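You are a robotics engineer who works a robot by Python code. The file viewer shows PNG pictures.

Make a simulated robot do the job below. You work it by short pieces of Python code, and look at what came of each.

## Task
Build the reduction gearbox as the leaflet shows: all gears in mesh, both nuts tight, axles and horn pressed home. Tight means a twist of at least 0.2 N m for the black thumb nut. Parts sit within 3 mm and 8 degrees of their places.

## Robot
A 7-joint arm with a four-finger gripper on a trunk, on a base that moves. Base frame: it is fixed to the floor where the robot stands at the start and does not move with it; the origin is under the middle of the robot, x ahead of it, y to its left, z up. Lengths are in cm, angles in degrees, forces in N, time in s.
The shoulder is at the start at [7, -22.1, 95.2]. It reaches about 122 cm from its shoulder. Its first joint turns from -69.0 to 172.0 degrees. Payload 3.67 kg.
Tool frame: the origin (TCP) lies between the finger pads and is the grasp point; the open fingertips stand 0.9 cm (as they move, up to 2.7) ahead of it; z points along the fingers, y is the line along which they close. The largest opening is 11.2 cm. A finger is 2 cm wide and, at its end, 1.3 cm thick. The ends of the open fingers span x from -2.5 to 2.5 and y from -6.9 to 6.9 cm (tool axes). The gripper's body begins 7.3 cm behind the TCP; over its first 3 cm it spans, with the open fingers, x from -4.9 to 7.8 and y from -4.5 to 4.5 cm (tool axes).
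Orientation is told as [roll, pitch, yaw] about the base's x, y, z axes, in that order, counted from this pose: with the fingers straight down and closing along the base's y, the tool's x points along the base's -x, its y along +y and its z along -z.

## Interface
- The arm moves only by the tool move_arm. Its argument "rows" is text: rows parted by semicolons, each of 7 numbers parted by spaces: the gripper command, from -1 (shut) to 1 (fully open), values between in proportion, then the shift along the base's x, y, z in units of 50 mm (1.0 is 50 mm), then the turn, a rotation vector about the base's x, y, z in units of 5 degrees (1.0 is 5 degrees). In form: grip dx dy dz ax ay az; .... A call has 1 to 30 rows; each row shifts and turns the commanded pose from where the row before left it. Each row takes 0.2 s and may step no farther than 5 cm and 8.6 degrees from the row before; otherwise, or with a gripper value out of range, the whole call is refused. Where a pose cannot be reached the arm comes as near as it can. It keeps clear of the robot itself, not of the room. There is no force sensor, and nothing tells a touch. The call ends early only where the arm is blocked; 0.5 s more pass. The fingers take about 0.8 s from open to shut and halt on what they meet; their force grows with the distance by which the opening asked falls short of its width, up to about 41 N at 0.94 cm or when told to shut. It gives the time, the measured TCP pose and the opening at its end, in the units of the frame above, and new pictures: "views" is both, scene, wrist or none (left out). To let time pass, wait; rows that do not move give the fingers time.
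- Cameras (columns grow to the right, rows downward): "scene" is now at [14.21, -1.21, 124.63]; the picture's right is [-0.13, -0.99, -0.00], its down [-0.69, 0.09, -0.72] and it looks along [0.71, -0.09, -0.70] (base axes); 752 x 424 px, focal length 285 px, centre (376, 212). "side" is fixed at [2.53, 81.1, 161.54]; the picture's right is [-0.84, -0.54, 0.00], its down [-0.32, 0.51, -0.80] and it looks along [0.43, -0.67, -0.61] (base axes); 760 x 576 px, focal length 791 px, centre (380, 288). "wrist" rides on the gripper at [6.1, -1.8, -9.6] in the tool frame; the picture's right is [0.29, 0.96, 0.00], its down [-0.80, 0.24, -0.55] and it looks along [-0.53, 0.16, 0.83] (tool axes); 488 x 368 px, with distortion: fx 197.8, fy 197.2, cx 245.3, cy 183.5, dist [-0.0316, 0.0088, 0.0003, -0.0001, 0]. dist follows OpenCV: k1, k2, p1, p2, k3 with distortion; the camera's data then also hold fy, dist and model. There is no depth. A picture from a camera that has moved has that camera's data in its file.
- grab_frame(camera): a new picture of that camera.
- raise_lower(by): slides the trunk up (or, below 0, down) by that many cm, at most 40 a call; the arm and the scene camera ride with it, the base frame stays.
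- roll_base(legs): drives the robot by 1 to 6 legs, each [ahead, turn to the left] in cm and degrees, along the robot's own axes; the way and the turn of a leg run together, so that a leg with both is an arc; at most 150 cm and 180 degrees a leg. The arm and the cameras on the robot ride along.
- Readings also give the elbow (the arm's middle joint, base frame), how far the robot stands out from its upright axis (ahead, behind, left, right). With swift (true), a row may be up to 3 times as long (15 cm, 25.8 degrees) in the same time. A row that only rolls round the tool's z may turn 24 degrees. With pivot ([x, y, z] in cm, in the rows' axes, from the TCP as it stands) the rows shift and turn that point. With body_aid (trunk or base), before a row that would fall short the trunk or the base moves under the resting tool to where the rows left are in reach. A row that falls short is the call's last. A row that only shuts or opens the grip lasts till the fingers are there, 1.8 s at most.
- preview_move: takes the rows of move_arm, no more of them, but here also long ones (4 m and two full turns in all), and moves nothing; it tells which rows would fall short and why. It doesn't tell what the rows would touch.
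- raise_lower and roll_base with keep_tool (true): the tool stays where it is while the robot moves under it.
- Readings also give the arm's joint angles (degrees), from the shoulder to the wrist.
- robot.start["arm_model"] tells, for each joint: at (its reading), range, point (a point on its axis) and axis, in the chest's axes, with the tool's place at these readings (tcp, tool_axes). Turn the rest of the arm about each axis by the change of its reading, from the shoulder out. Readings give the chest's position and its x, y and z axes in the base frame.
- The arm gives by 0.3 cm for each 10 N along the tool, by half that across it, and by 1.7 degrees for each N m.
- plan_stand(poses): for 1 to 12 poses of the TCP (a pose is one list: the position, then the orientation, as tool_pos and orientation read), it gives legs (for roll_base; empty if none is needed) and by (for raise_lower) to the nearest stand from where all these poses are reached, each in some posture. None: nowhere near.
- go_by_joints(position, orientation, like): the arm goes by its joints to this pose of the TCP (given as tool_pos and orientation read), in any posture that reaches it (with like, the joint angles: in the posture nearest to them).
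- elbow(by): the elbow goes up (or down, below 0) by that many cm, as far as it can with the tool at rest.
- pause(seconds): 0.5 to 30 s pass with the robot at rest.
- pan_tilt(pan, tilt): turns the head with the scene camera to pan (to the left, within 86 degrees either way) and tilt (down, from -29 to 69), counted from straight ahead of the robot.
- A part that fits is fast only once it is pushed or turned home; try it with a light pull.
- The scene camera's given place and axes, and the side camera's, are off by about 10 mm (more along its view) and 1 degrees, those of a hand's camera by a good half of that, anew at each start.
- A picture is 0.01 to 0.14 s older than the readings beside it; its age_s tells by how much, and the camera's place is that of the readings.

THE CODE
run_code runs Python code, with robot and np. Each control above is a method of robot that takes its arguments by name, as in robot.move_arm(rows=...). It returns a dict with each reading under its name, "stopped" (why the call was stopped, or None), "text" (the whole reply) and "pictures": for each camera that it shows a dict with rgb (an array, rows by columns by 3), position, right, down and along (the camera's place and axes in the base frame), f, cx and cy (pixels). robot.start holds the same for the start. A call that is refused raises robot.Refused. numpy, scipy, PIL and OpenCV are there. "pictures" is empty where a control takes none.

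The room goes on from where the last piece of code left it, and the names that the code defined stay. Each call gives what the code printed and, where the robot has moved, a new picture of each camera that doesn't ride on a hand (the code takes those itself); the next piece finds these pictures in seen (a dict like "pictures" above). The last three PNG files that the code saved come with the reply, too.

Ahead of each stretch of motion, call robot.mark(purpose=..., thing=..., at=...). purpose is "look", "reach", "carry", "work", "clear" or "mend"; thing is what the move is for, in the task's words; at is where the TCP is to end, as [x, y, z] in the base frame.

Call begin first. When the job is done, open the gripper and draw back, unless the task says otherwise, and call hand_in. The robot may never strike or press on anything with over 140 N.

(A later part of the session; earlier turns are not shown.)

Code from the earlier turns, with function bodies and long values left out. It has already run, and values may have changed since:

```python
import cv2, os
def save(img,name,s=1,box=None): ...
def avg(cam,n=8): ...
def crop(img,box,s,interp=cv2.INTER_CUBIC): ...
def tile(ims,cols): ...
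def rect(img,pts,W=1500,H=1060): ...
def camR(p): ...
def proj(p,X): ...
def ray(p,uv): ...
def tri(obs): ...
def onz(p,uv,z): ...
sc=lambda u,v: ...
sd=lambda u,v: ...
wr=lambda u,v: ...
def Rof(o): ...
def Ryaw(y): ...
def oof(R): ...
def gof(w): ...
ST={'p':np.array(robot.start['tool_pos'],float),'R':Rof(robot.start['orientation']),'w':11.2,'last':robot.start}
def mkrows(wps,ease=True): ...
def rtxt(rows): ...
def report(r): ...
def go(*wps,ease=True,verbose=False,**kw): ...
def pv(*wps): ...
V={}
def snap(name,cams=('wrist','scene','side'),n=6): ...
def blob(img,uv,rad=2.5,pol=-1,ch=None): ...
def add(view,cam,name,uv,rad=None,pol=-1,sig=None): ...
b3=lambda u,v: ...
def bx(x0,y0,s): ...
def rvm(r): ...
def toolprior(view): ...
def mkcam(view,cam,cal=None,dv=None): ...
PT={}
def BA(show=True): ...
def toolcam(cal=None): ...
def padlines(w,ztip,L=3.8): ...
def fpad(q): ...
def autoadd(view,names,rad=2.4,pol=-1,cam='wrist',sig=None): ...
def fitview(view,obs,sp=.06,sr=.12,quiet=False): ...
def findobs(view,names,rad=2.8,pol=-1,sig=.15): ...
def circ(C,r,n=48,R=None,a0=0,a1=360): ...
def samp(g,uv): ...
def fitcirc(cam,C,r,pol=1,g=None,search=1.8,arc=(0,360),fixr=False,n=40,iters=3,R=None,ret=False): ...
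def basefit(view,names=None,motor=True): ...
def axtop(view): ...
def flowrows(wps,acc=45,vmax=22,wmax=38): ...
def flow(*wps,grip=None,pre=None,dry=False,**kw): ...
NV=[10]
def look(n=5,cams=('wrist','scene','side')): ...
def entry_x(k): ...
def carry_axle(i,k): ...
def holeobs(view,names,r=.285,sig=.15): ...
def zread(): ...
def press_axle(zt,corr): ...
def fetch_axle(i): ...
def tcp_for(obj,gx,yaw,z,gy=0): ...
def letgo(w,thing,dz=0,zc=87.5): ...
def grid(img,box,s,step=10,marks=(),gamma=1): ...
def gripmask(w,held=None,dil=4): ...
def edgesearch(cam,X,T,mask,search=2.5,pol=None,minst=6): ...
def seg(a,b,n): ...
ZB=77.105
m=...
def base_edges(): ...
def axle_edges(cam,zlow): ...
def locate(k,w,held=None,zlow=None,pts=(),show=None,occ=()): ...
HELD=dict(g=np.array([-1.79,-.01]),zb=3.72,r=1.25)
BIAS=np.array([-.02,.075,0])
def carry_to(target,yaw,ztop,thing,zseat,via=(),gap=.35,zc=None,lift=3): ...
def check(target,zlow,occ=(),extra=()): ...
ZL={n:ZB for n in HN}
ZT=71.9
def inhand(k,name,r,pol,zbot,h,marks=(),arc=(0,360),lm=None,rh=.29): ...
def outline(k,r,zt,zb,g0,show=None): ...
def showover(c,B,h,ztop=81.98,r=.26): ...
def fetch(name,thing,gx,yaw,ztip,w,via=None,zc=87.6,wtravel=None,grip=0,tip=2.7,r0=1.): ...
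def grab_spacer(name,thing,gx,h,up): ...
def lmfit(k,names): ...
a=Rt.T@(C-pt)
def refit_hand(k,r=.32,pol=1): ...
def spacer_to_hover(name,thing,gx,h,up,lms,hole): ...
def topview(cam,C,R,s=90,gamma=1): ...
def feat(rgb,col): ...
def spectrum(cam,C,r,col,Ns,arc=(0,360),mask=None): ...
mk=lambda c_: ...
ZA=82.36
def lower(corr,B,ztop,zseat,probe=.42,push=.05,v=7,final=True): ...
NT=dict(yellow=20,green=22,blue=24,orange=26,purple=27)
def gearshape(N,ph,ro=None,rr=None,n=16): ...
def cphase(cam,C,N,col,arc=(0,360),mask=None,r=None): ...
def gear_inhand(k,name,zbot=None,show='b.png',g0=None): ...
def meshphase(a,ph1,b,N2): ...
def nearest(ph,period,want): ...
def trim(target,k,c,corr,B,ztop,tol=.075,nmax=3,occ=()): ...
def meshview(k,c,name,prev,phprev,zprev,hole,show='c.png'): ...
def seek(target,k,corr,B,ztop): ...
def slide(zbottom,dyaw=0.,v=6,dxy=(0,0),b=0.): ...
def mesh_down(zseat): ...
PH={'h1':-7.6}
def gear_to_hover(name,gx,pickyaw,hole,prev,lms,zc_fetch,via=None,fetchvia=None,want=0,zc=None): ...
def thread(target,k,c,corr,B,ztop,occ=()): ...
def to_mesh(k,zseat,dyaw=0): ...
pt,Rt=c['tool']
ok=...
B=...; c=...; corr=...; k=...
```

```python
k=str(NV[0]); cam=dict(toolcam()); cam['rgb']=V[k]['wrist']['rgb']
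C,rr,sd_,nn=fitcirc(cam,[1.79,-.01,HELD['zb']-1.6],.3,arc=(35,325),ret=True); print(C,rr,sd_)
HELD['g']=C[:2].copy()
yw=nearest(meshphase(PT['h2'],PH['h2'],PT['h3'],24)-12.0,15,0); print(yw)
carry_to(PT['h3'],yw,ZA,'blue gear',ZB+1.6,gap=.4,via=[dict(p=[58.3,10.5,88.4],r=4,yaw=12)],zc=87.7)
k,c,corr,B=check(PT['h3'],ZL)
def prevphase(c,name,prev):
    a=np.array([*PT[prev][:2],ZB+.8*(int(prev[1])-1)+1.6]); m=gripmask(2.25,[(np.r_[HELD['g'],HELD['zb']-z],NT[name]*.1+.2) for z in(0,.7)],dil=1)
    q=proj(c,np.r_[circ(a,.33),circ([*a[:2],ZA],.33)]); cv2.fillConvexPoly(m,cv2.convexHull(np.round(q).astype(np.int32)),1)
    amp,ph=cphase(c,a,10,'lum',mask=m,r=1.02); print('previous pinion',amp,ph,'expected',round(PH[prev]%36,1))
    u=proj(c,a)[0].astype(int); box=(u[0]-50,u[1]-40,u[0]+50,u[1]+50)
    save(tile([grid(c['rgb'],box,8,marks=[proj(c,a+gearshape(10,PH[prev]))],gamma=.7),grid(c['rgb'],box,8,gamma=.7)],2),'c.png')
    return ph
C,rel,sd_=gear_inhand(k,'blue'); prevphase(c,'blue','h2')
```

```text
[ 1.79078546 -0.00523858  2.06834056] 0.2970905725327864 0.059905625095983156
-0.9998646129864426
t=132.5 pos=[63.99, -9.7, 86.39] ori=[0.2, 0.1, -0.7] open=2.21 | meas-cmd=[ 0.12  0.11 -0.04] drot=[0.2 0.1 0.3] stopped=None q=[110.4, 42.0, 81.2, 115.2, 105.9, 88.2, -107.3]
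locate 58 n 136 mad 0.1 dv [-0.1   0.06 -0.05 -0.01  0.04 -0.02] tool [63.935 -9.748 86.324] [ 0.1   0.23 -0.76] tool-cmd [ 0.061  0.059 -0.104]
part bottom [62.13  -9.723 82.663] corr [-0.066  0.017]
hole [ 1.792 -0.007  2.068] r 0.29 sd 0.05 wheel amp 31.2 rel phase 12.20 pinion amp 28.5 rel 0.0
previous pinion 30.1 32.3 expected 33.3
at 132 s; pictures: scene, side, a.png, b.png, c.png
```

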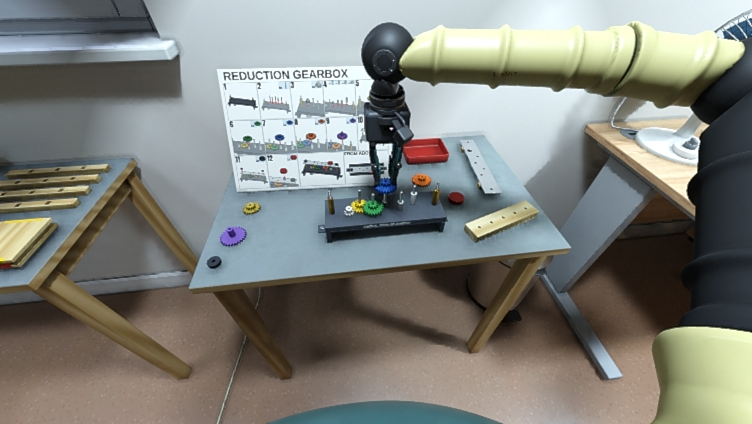

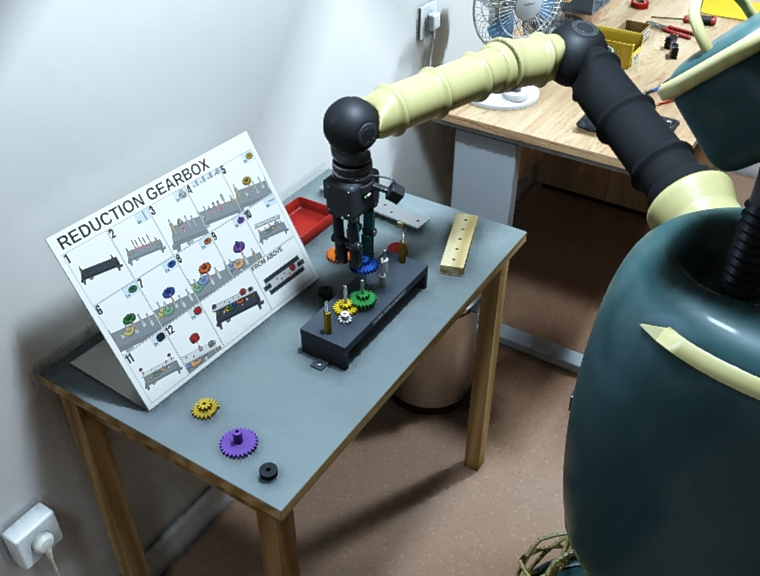

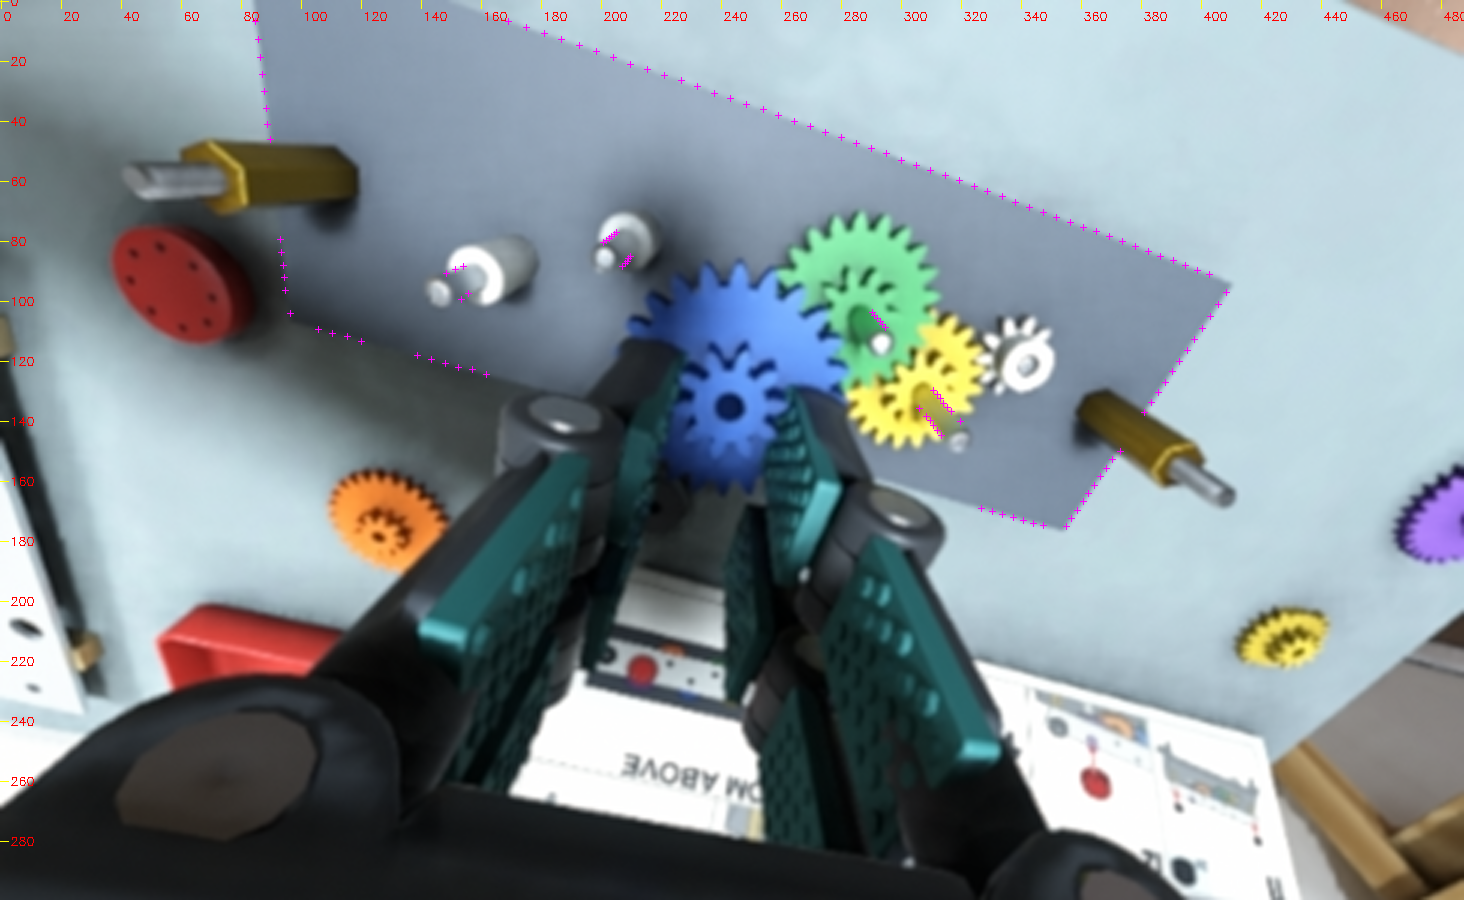

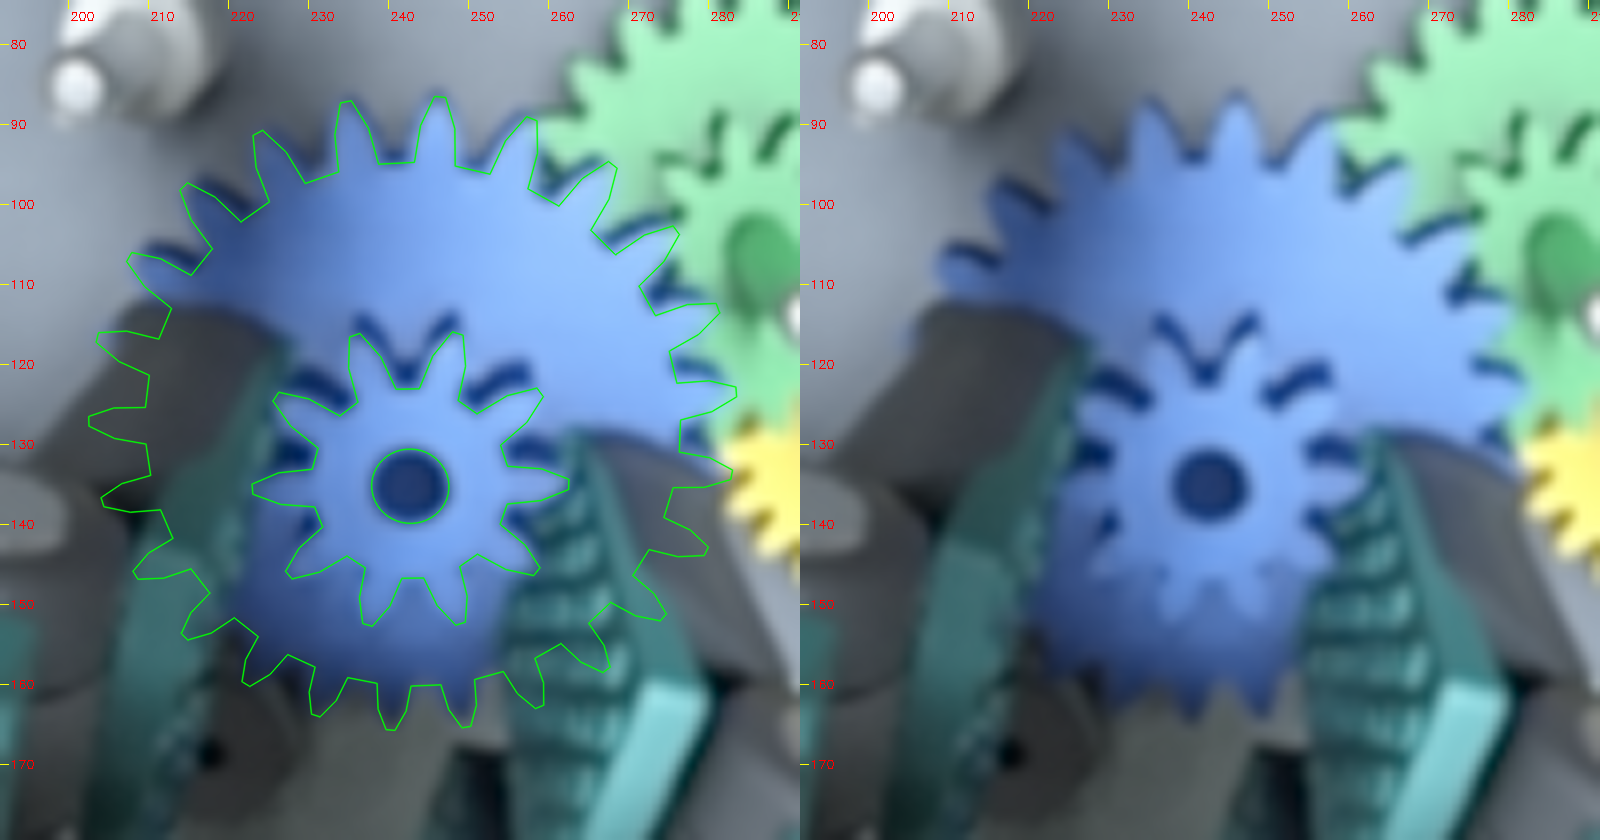

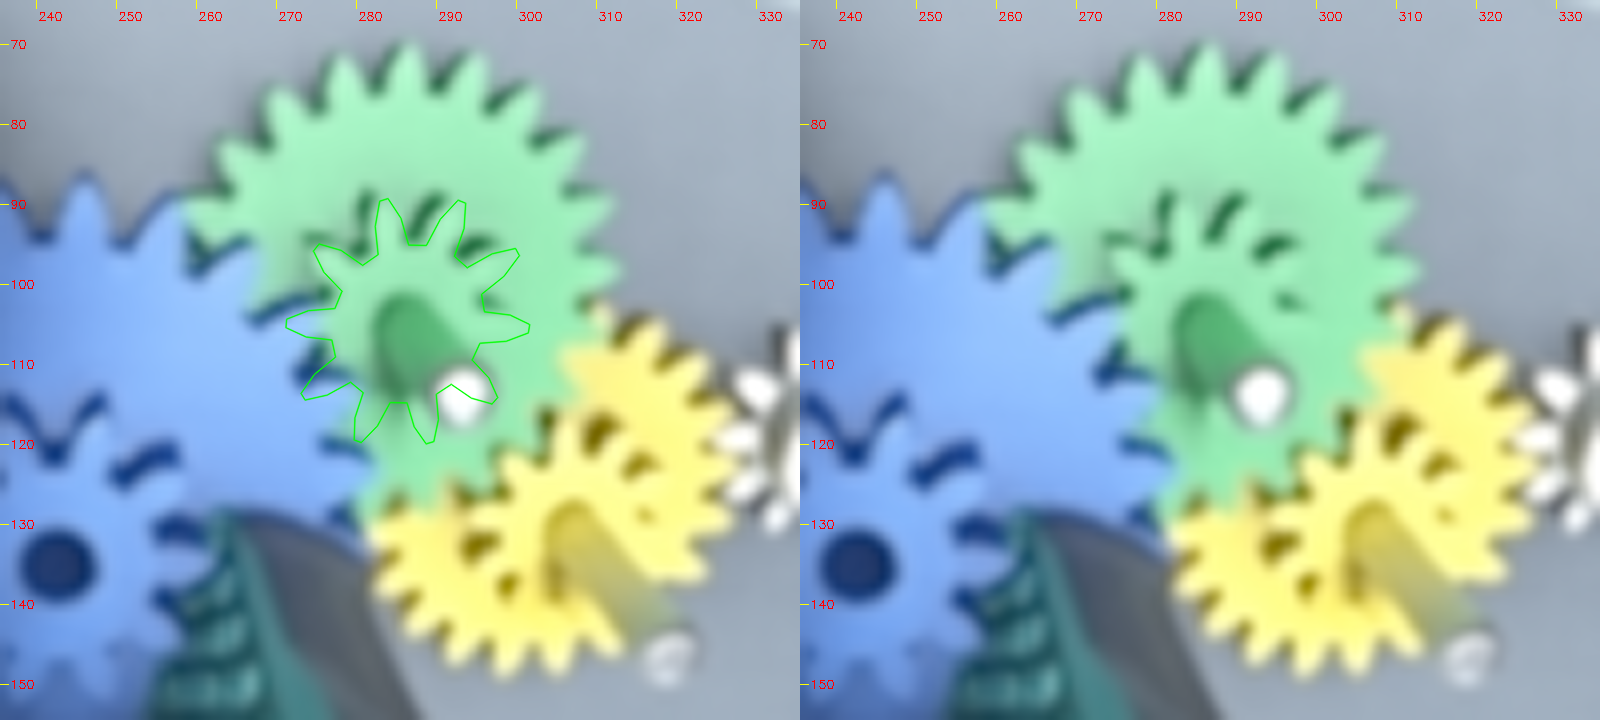

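```python
ok,k,c,corr,B=thread(PT['h3'],k,c,corr,B,ZA); print(ok)
if ok:
    ok=to_mesh(k,ZB+1.6); print(ok)
    k,c,corr,B=check(PT['h3'],ZL)
    save(grid(c['rgb'],(190,70,350,190),8,gamma=.9),'b.png')
```

```text
t=133.3 pos=[63.88, -9.77, 85.67] ori=[0.2, 0.2, -0.7] open=2.21 | meas-cmd=[ 0.06  0.02 -0.04] drot=[0.2 0.2 0.3] stopped=None q=[110.1, 42.1, 80.9, 115.6, 105.5, 87.8, -107.2]
locate 59 n 135 mad 0.11 dv [-0.08 -0.    0.06 -0.    0.05 -0.03] tool [63.846 -9.761 85.706] [ 0.14  0.26 -0.74] tool-cmd [0.025 0.033 0.001]
part bottom [62.039 -9.734 82.046] corr [0.024 0.027]
True
t=134.8 pos=[63.91, -9.68, 82.68] ori=[0.2, 0.0, -0.8] open=2.21 | meas-cmd=[0.07 0.13 0.04] drot=[ 0.2 -0.   0.2] stopped=None q=[108.5, 42.2, 79.4, 116.5, 103.1, 85.7, -106.6]
t=135.3 pos=[63.83, -9.84, 82.28] ori=[0.2, 0.1, -0.7] open=2.21 | meas-cmd=[-0.01 -0.03  0.04] drot=[0.2 0.1 0.3] stopped=None q=[108.3, 42.2, 79.2, 116.5, 103.0, 85.5, -106.7]
bottom 78.61165944005316
True
locate 60 n 144 mad 0.14 dv [-0.01  0.08  0.25  0.03 -0.07 -0.08] tool [63.812 -9.761 82.524] [ 0.17  0.14 -0.77] tool-cmd [-0.027  0.049  0.281]
part bottom [62.013 -9.731 78.86 ] corr [0.05  0.025]
at 135 s; pictures: scene, side, a.png, b.png
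```

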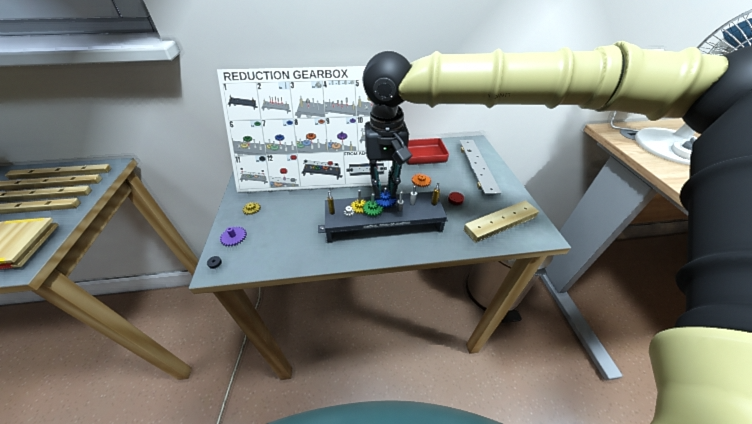

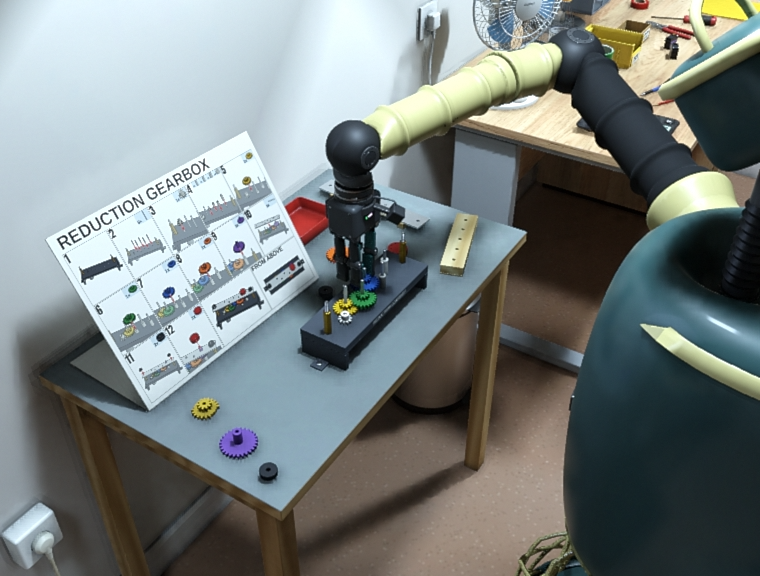

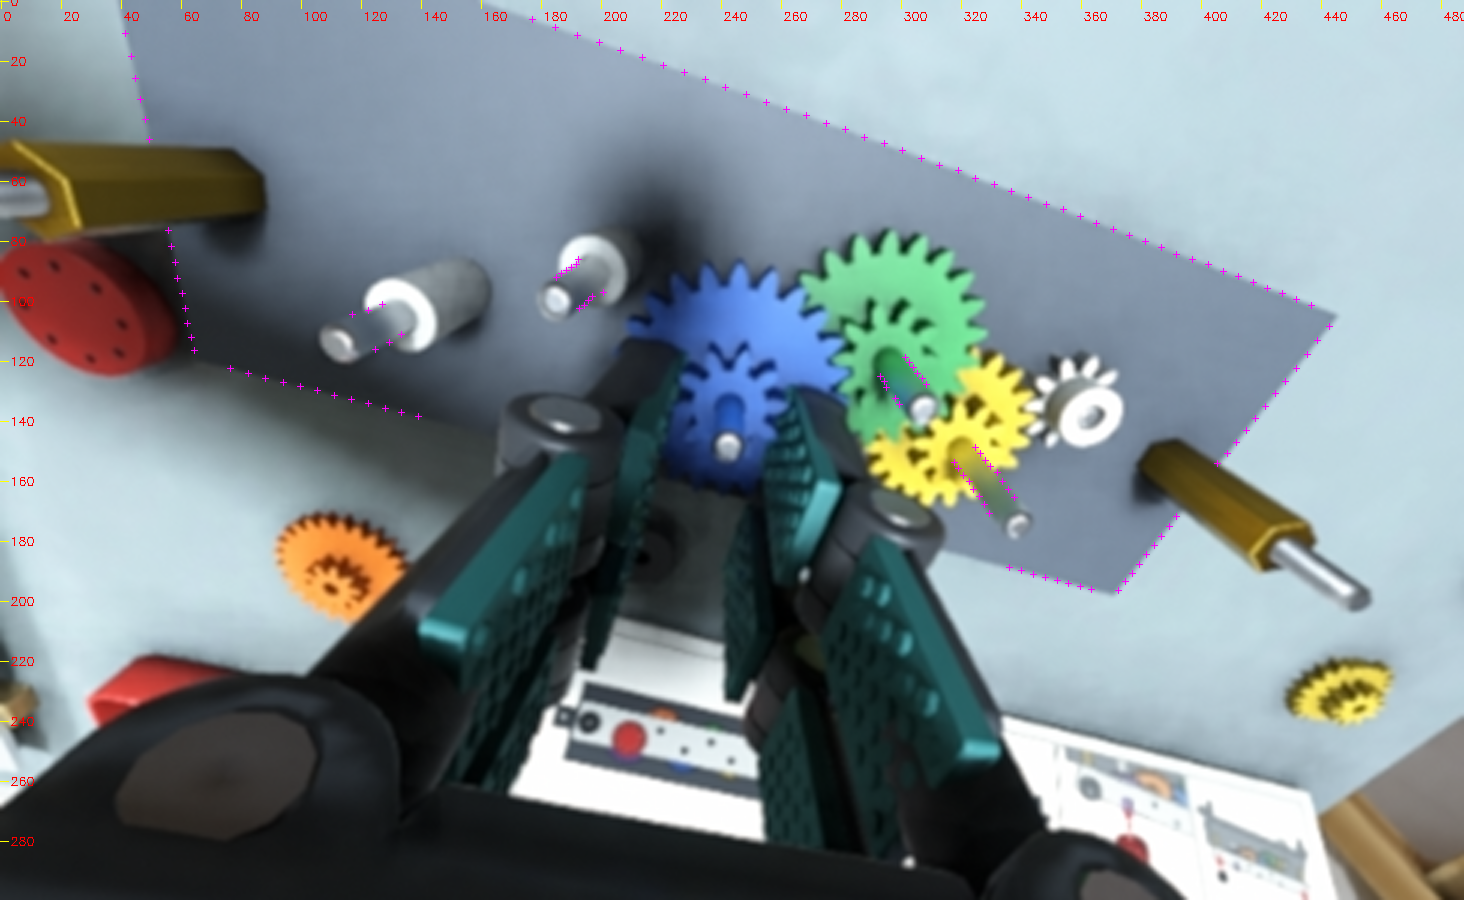

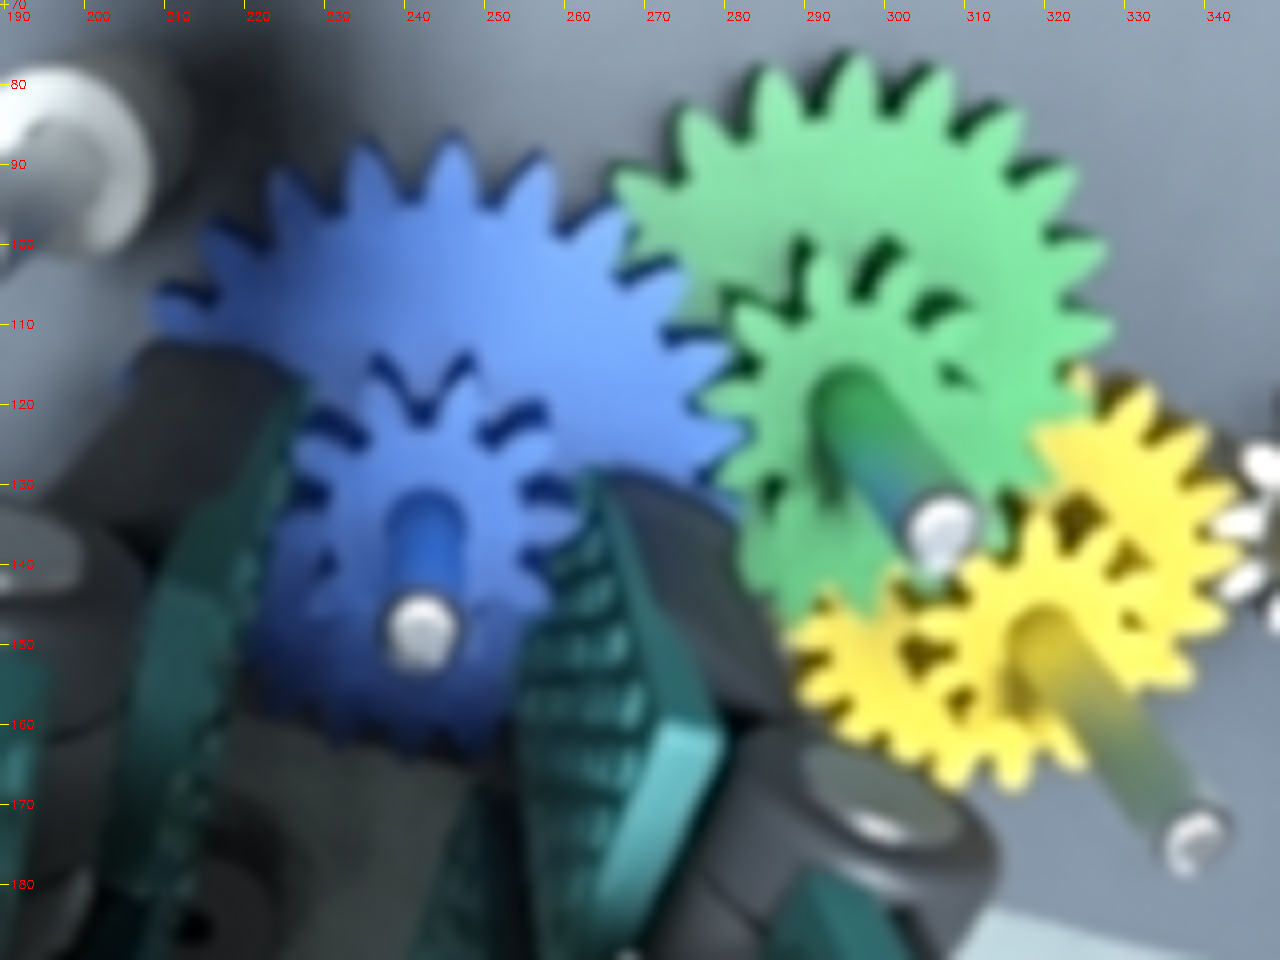

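```python
PH['h3']=-.75; ZL['h3']=80.4
letgo(2.8,'blue gear')
k=fetch('orange','orange gear',-1.8,-10.1,ZT+1.02,3.1,zc=87.4,r0=1.2)
assert 2.1<ST['last']['opening']<2.5
c=mkcam(k,'wrist'); pt,Rt=c['tool']
HELD.update(g=np.array([(Rt.T@(PT['orange']-pt))[0],-.01]),zb=pt[2]-ZT,h=1.6,r=2.8); print(HELD)
C,rel,sd_=gear_inhand(k,'orange',show='b.png'); KO=k
save(grid(c['rgb'],(0,0,488,300),3,step=20,marks=[proj(c,PT[n])[0] for n in PT]),'a.png')
```

```text
t=139.2 pos=[74.31, -22.3, 75.72] ori=[0.0, 0.1, -10.4] open=2.24 | meas-cmd=[-0.09 -0.08  0.1 ] drot=[ 0.02  0.1  -0.3 ] stopped=None q=[104.0, 48.3, 74.8, 103.7, 98.0, 83.2, -115.9]
{'g': array([-1.70564598, -0.01      ]), 'zb': np.float64(3.8708486736812517), 'r': 2.8, 'h': 1.6}
hole [-1.708 -0.013  2.271] r 0.30 sd 0.15 wheel amp 35.9 rel phase 8.05 pinion amp 5.0 rel 35.1
at 139 s; pictures: scene, side, b.png, a.png
```

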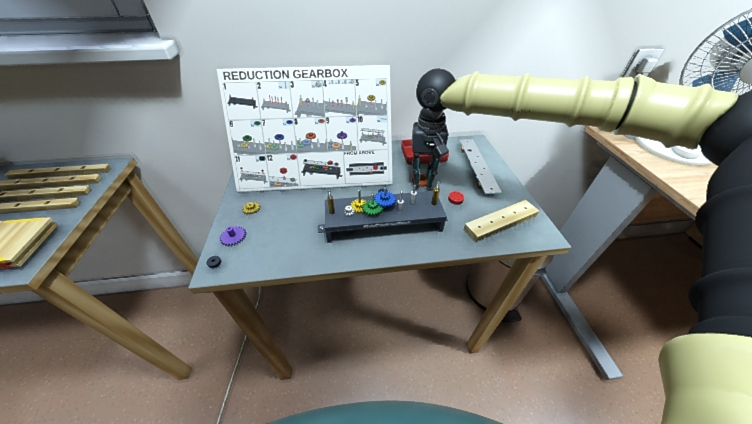

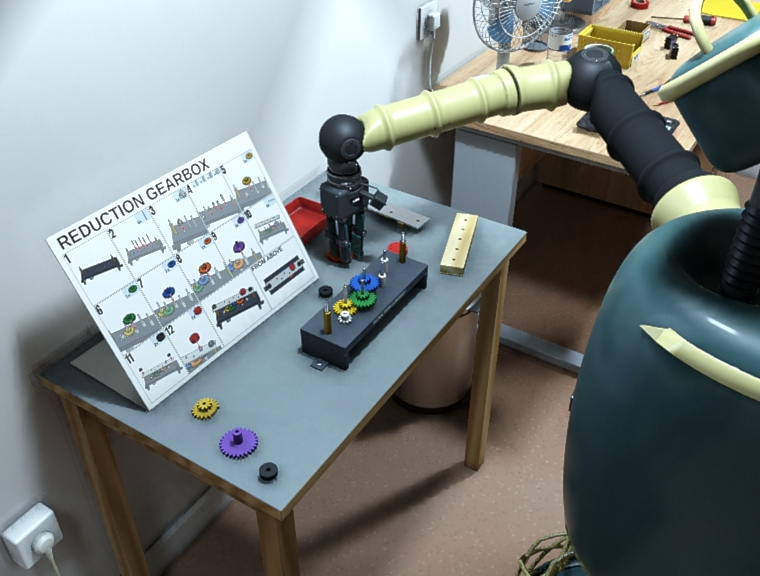

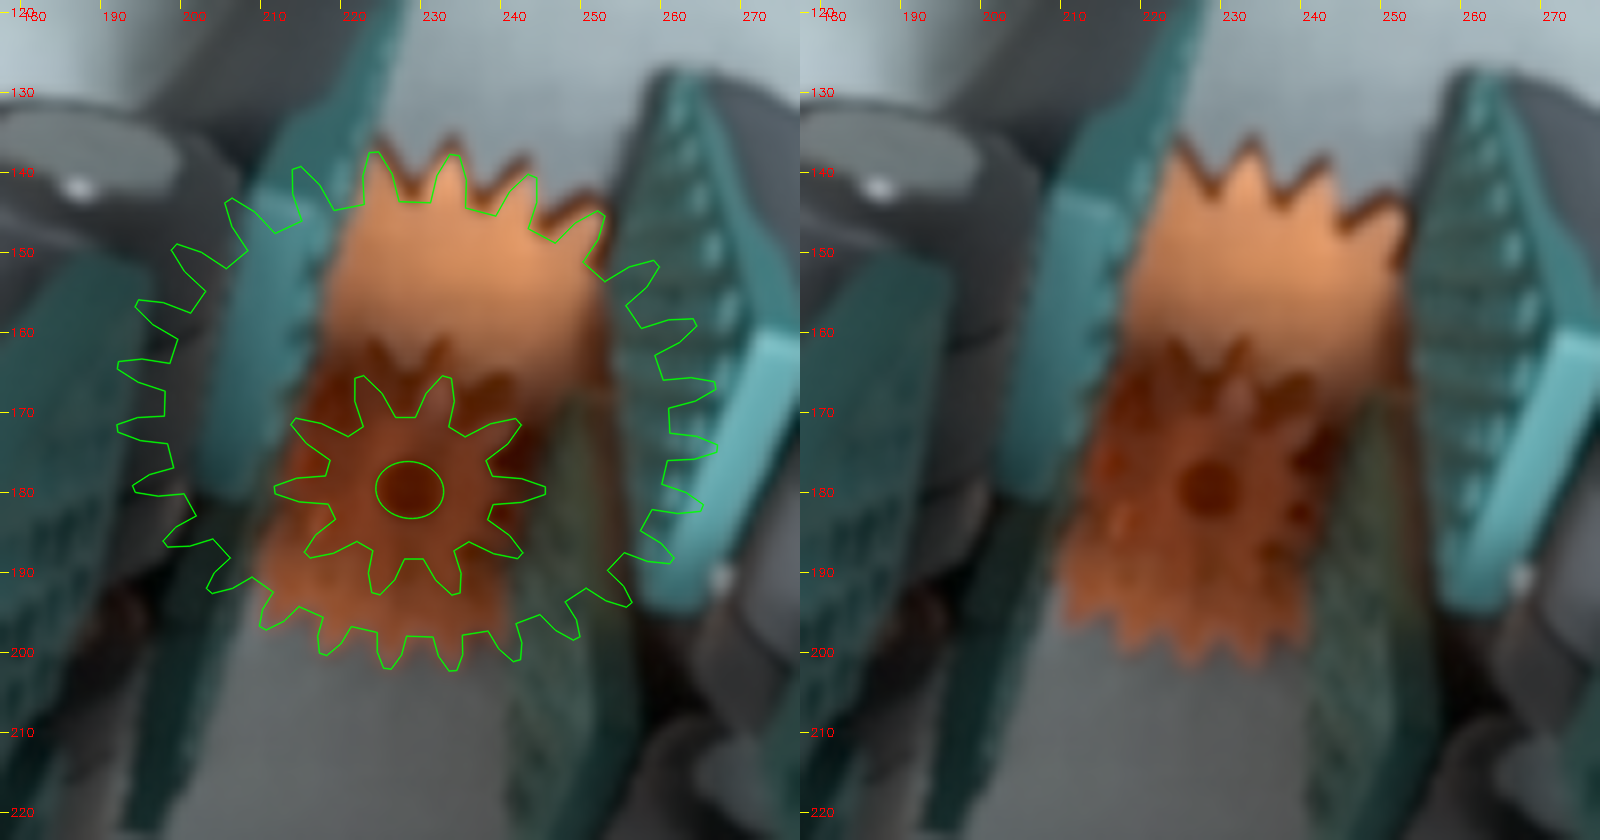

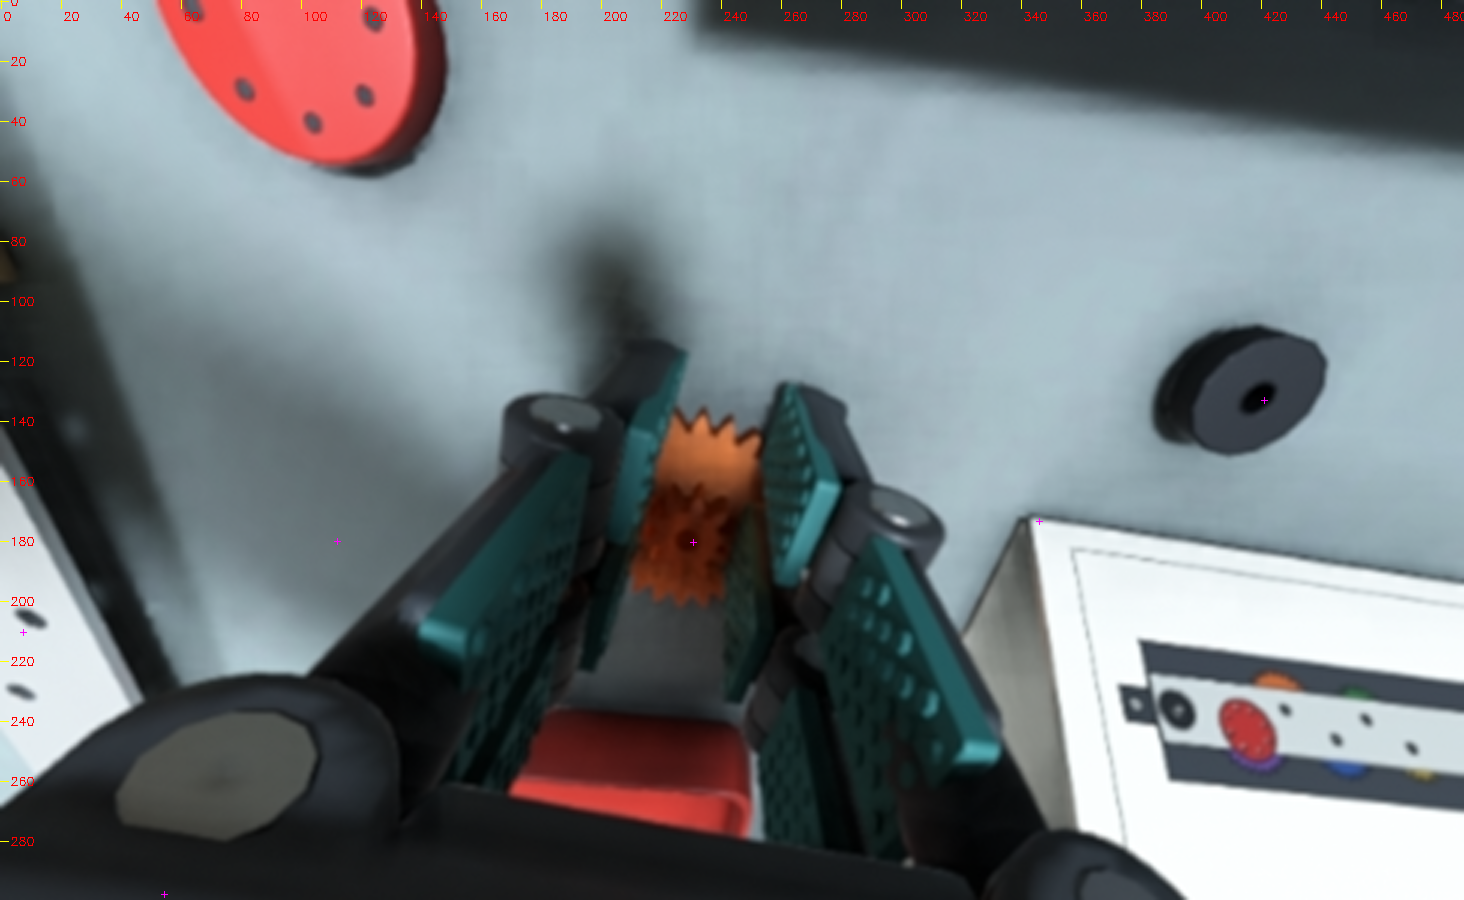

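```python
c=lmfit(k,['nutB']); pt,Rt=c['tool']; HELD['zb']=pt[2]-ZT
C,rel,sd_=gear_inhand(k,'orange',show=None); HELD['g']=C[:2].copy(); print(HELD)
yw=nearest(meshphase(PT['h3'],PH['h3'],PT['h4'],26)-8.3,360/26,0); print(yw)
carry_to(PT['h4'],yw,ZA,'orange gear',ZB+2.4,gap=.4,via=[dict(p=[73,-21,88.4],r=4,yaw=-7)],zc=87.7)
k,c,corr,B=check(PT['h4'],ZL)
C,rel,sd_=gear_inhand(k,'orange')
```

```text
lm nutB [-0.01 -0.17] 0.32 0.17 40
view 61 dv [-0.01  0.08  0.07  0.06  0.01 -0.  ] res [[0.19, 0.08]] tool [ 74.443 -22.209  75.836] [  0.11   0.18 -10.39] tool-cmd [0.045 0.01  0.216]
hole [-1.75  -0.008  2.336] r 0.30 sd 0.16 wheel amp 38.6 rel phase 8.15 pinion amp 5.1 rel 35.1
{'g': array([-1.75022841, -0.0078839 ]), 'zb': np.float64(3.936277151059656), 'r': 2.8, 'h': 1.6}
4.176694739600318
t=141.5 pos=[58.67, -13.1, 87.05] ori=[0.1, -0.2, 4.0] open=2.24 | meas-cmd=[-0.08  0.03  0.35] drot=[ 0.11 -0.19 -0.18] stopped=None q=[112.1, 47.8, 81.9, 122.9, 106.8, 88.9, -110.1]
locate 62 n 94 mad 0.19 dv [ 0.03  0.05 -0.06  0.02  0.   -0.  ] tool [ 58.745 -13.068  86.945] [ 0.16 -0.15  4.05] tool-cmd [-0.001  0.066  0.249]
part bottom [ 60.501 -12.941  83.013] corr [-0.028  0.001]
hole [-1.723 -0.005  2.336] r 0.30 sd 0.09 wheel amp 37.8 rel phase 8.55 pinion amp 8.1 rel 35.1
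at 141 s; pictures: scene, side, a.png, b.png
```

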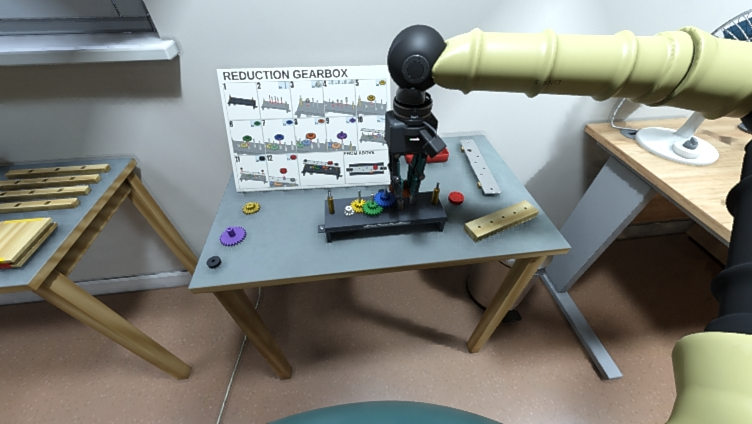

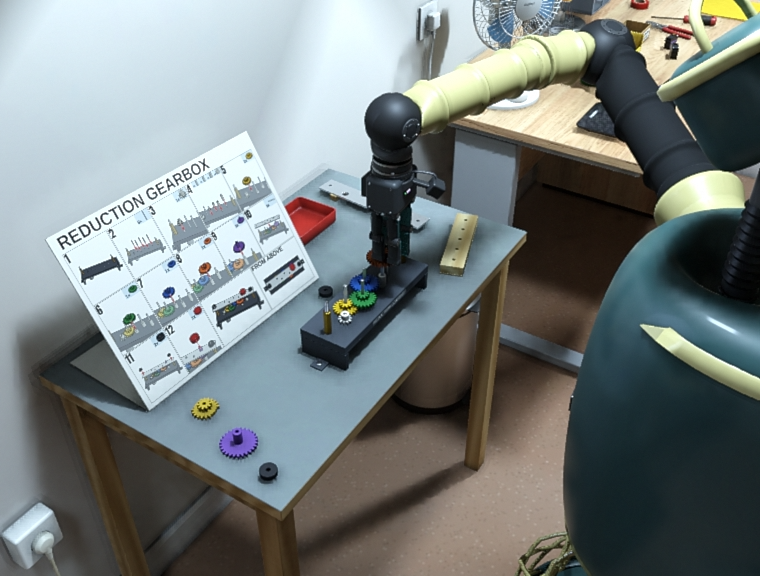

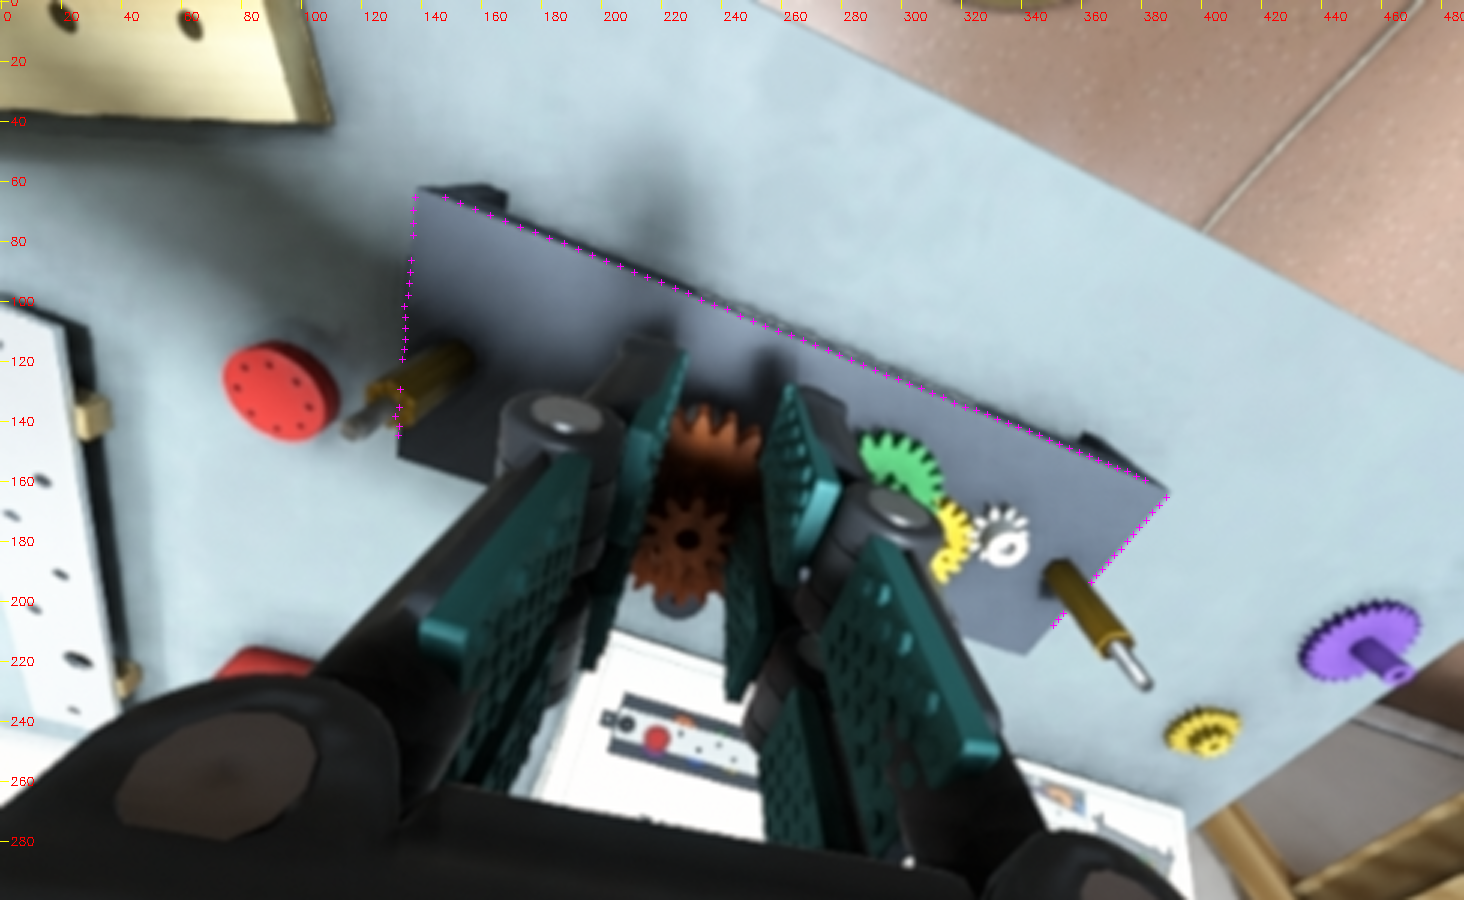

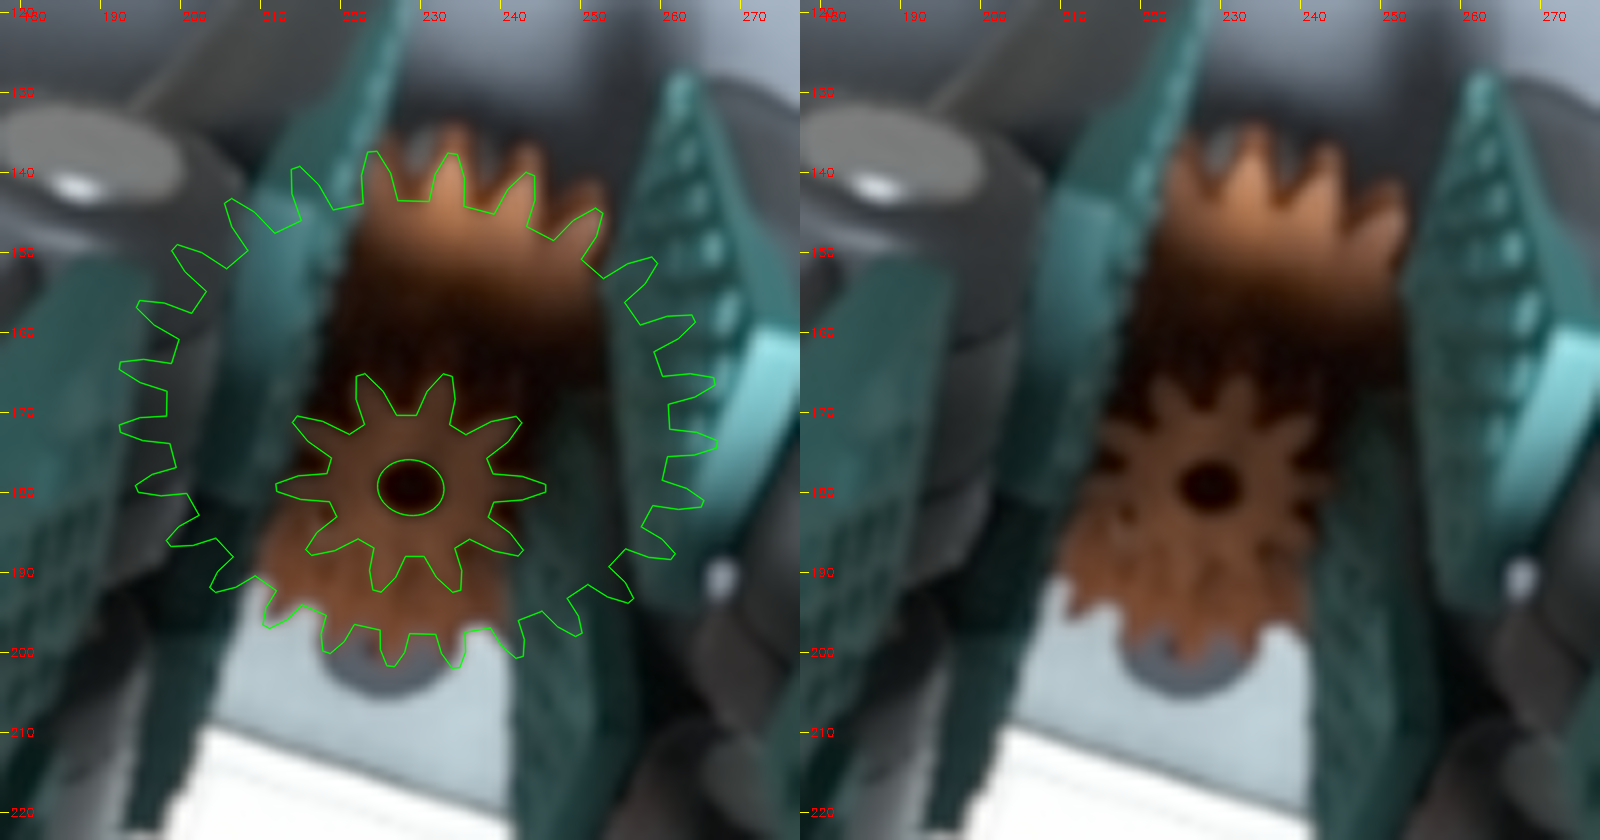

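```python
HELD['g'][0]=-1.735; pt,Rt=c['tool']; B=pt+Rt@np.r_[HELD['g'],HELD['zb']]; corr=PT['h4'][:2]-B[:2]; print(corr)
B[2]-=.1
ok,k,c,corr,B=thread(PT['h4'],k,c,corr,B,ZA); print(ok)
if ok:
    ok=to_mesh(k,ZB+2.4); print(ok)
    k,c,corr,B=check(PT['h4'],ZL)
    save(grid(c['rgb'],(190,110,350,230),8,gamma=.7),'b.png')
ims=[]
for kk in ('23','24','26','54','29'):
    cc=mkcam(kk,'wrist'); C,rr=fitcirc(cc,PT['purple'],.3); Cw=np.array([*C[:2],ZT+.7]); d=np.degrees(np.arctan2(*(cc['position']-C)[1::-1]))
    C2,r2=fitcirc(cc,C,.6,pol=0)
    print(kk,np.round(C,2),round(rr,2),np.round(C2,2),round(r2,2),spectrum(cc,Cw,2.7,'lum',[26,27,28],(d-70,d+70)))
    u=proj(cc,(C+Cw)/2)[0].astype(int); ims.append(grid(cc['rgb'],(u[0]-30,u[1]-30,u[0]+30,u[1]+30),9))
ims.append(grid(V['2']['side']['rgb'],(213,418,263,468),10))
save(tile(ims,3),'c.png')
```

```text
[-0.01308005  0.00229302]
t=142.5 pos=[58.75, -13.03, 85.8] ori=[0.1, -0.2, 4.0] open=2.24 | meas-cmd=[0.01 0.1  0.08] drot=[ 0.11 -0.19 -0.18] stopped=None q=[111.5, 47.9, 81.3, 123.4, 105.9, 88.2, -109.9]
locate 63 n 90 mad 0.19 dv [-0.07  0.03  0.07  0.03 -0.    0.04] tool [ 58.681 -13.073  85.885] [ 0.22 -0.19  4.02] tool-cmd [-0.055  0.059  0.161]
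part bottom [ 60.425 -12.943  81.954] corr [0.048 0.004]
True
t=143.8 pos=[58.85, -13.13, 83.7] ori=[0.1, -0.1, 4.0] open=2.24 | meas-cmd=[ 0.13  0.01 -0.01] drot=[ 0.11 -0.09 -0.18] stopped=None q=[110.3, 47.9, 80.1, 123.9, 104.1, 86.8, -109.5]
t=144.3 pos=[58.68, -13.12, 83.37] ori=[0.1, -0.2, 4.0] open=2.24 | meas-cmd=[-0.04  0.02  0.06] drot=[ 0.11 -0.19 -0.18] stopped=None q=[110.2, 48.0, 80.0, 124.1, 103.8, 86.5, -109.4]
bottom 79.43372284894035
True
locate 64 n 83 mad 0.1 dv [0.   0.06 0.09 0.07 0.01 0.02] tool [ 58.702 -13.052  83.489] [ 0.27 -0.17  4.02] tool-cmd [-0.02   0.086  0.178]
part bottom [ 60.444 -12.919  79.558] corr [ 0.029 -0.02 ]
23 [61.32 25.43 74.82] 0.28 [61.4  25.5  74.82] 0.8 {26: (np.float64(17.1), np.float64(0.2)), 27: (np.float64(16.1), np.float64(9.2)), 28: (np.float64(14.9), np.float64(4.8))}
24 [61.26 25.37 74.82] 0.28 [61.24 25.24 74.82] 0.61 {26: (np.float64(15.0), np.float64(13.5)), 27: (np.float64(12.3), np.float64(8.7)), 28: (np.float64(9.3), np.float64(4.4))}
26 [61.27 25.38 74.82] 0.26 [61.26 25.36 74.82] 0.77 {26: (np.float64(21.1), np.float64(0.1)), 27: (np.float64(26.7), np.float64(9.3)), 28: (np.float64(23.1), np.float64(5.0))}
54 [61.26 25.19 74.82] 0.26 [61.13 25.02 74.82] 0.62 {26: (np.float64(22.0), np.float64(13.7)), 27: (np.float64(25.7), np.float64(9.0)), 28: (np.float64(20.4), np.float64(4.6))}
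29 [61.28 25.31 74.82] 0.27 [61.19 25.16 74.82] 0.66 {26: (np.float64(22.1), np.float64(13.7)), 27: (np.float64(26.9), np.float64(8.9)), 28: (np.float64(21.6), np.float64(4.4))}
at 144 s; pictures: scene, side, a.png, b.png, c.png
```

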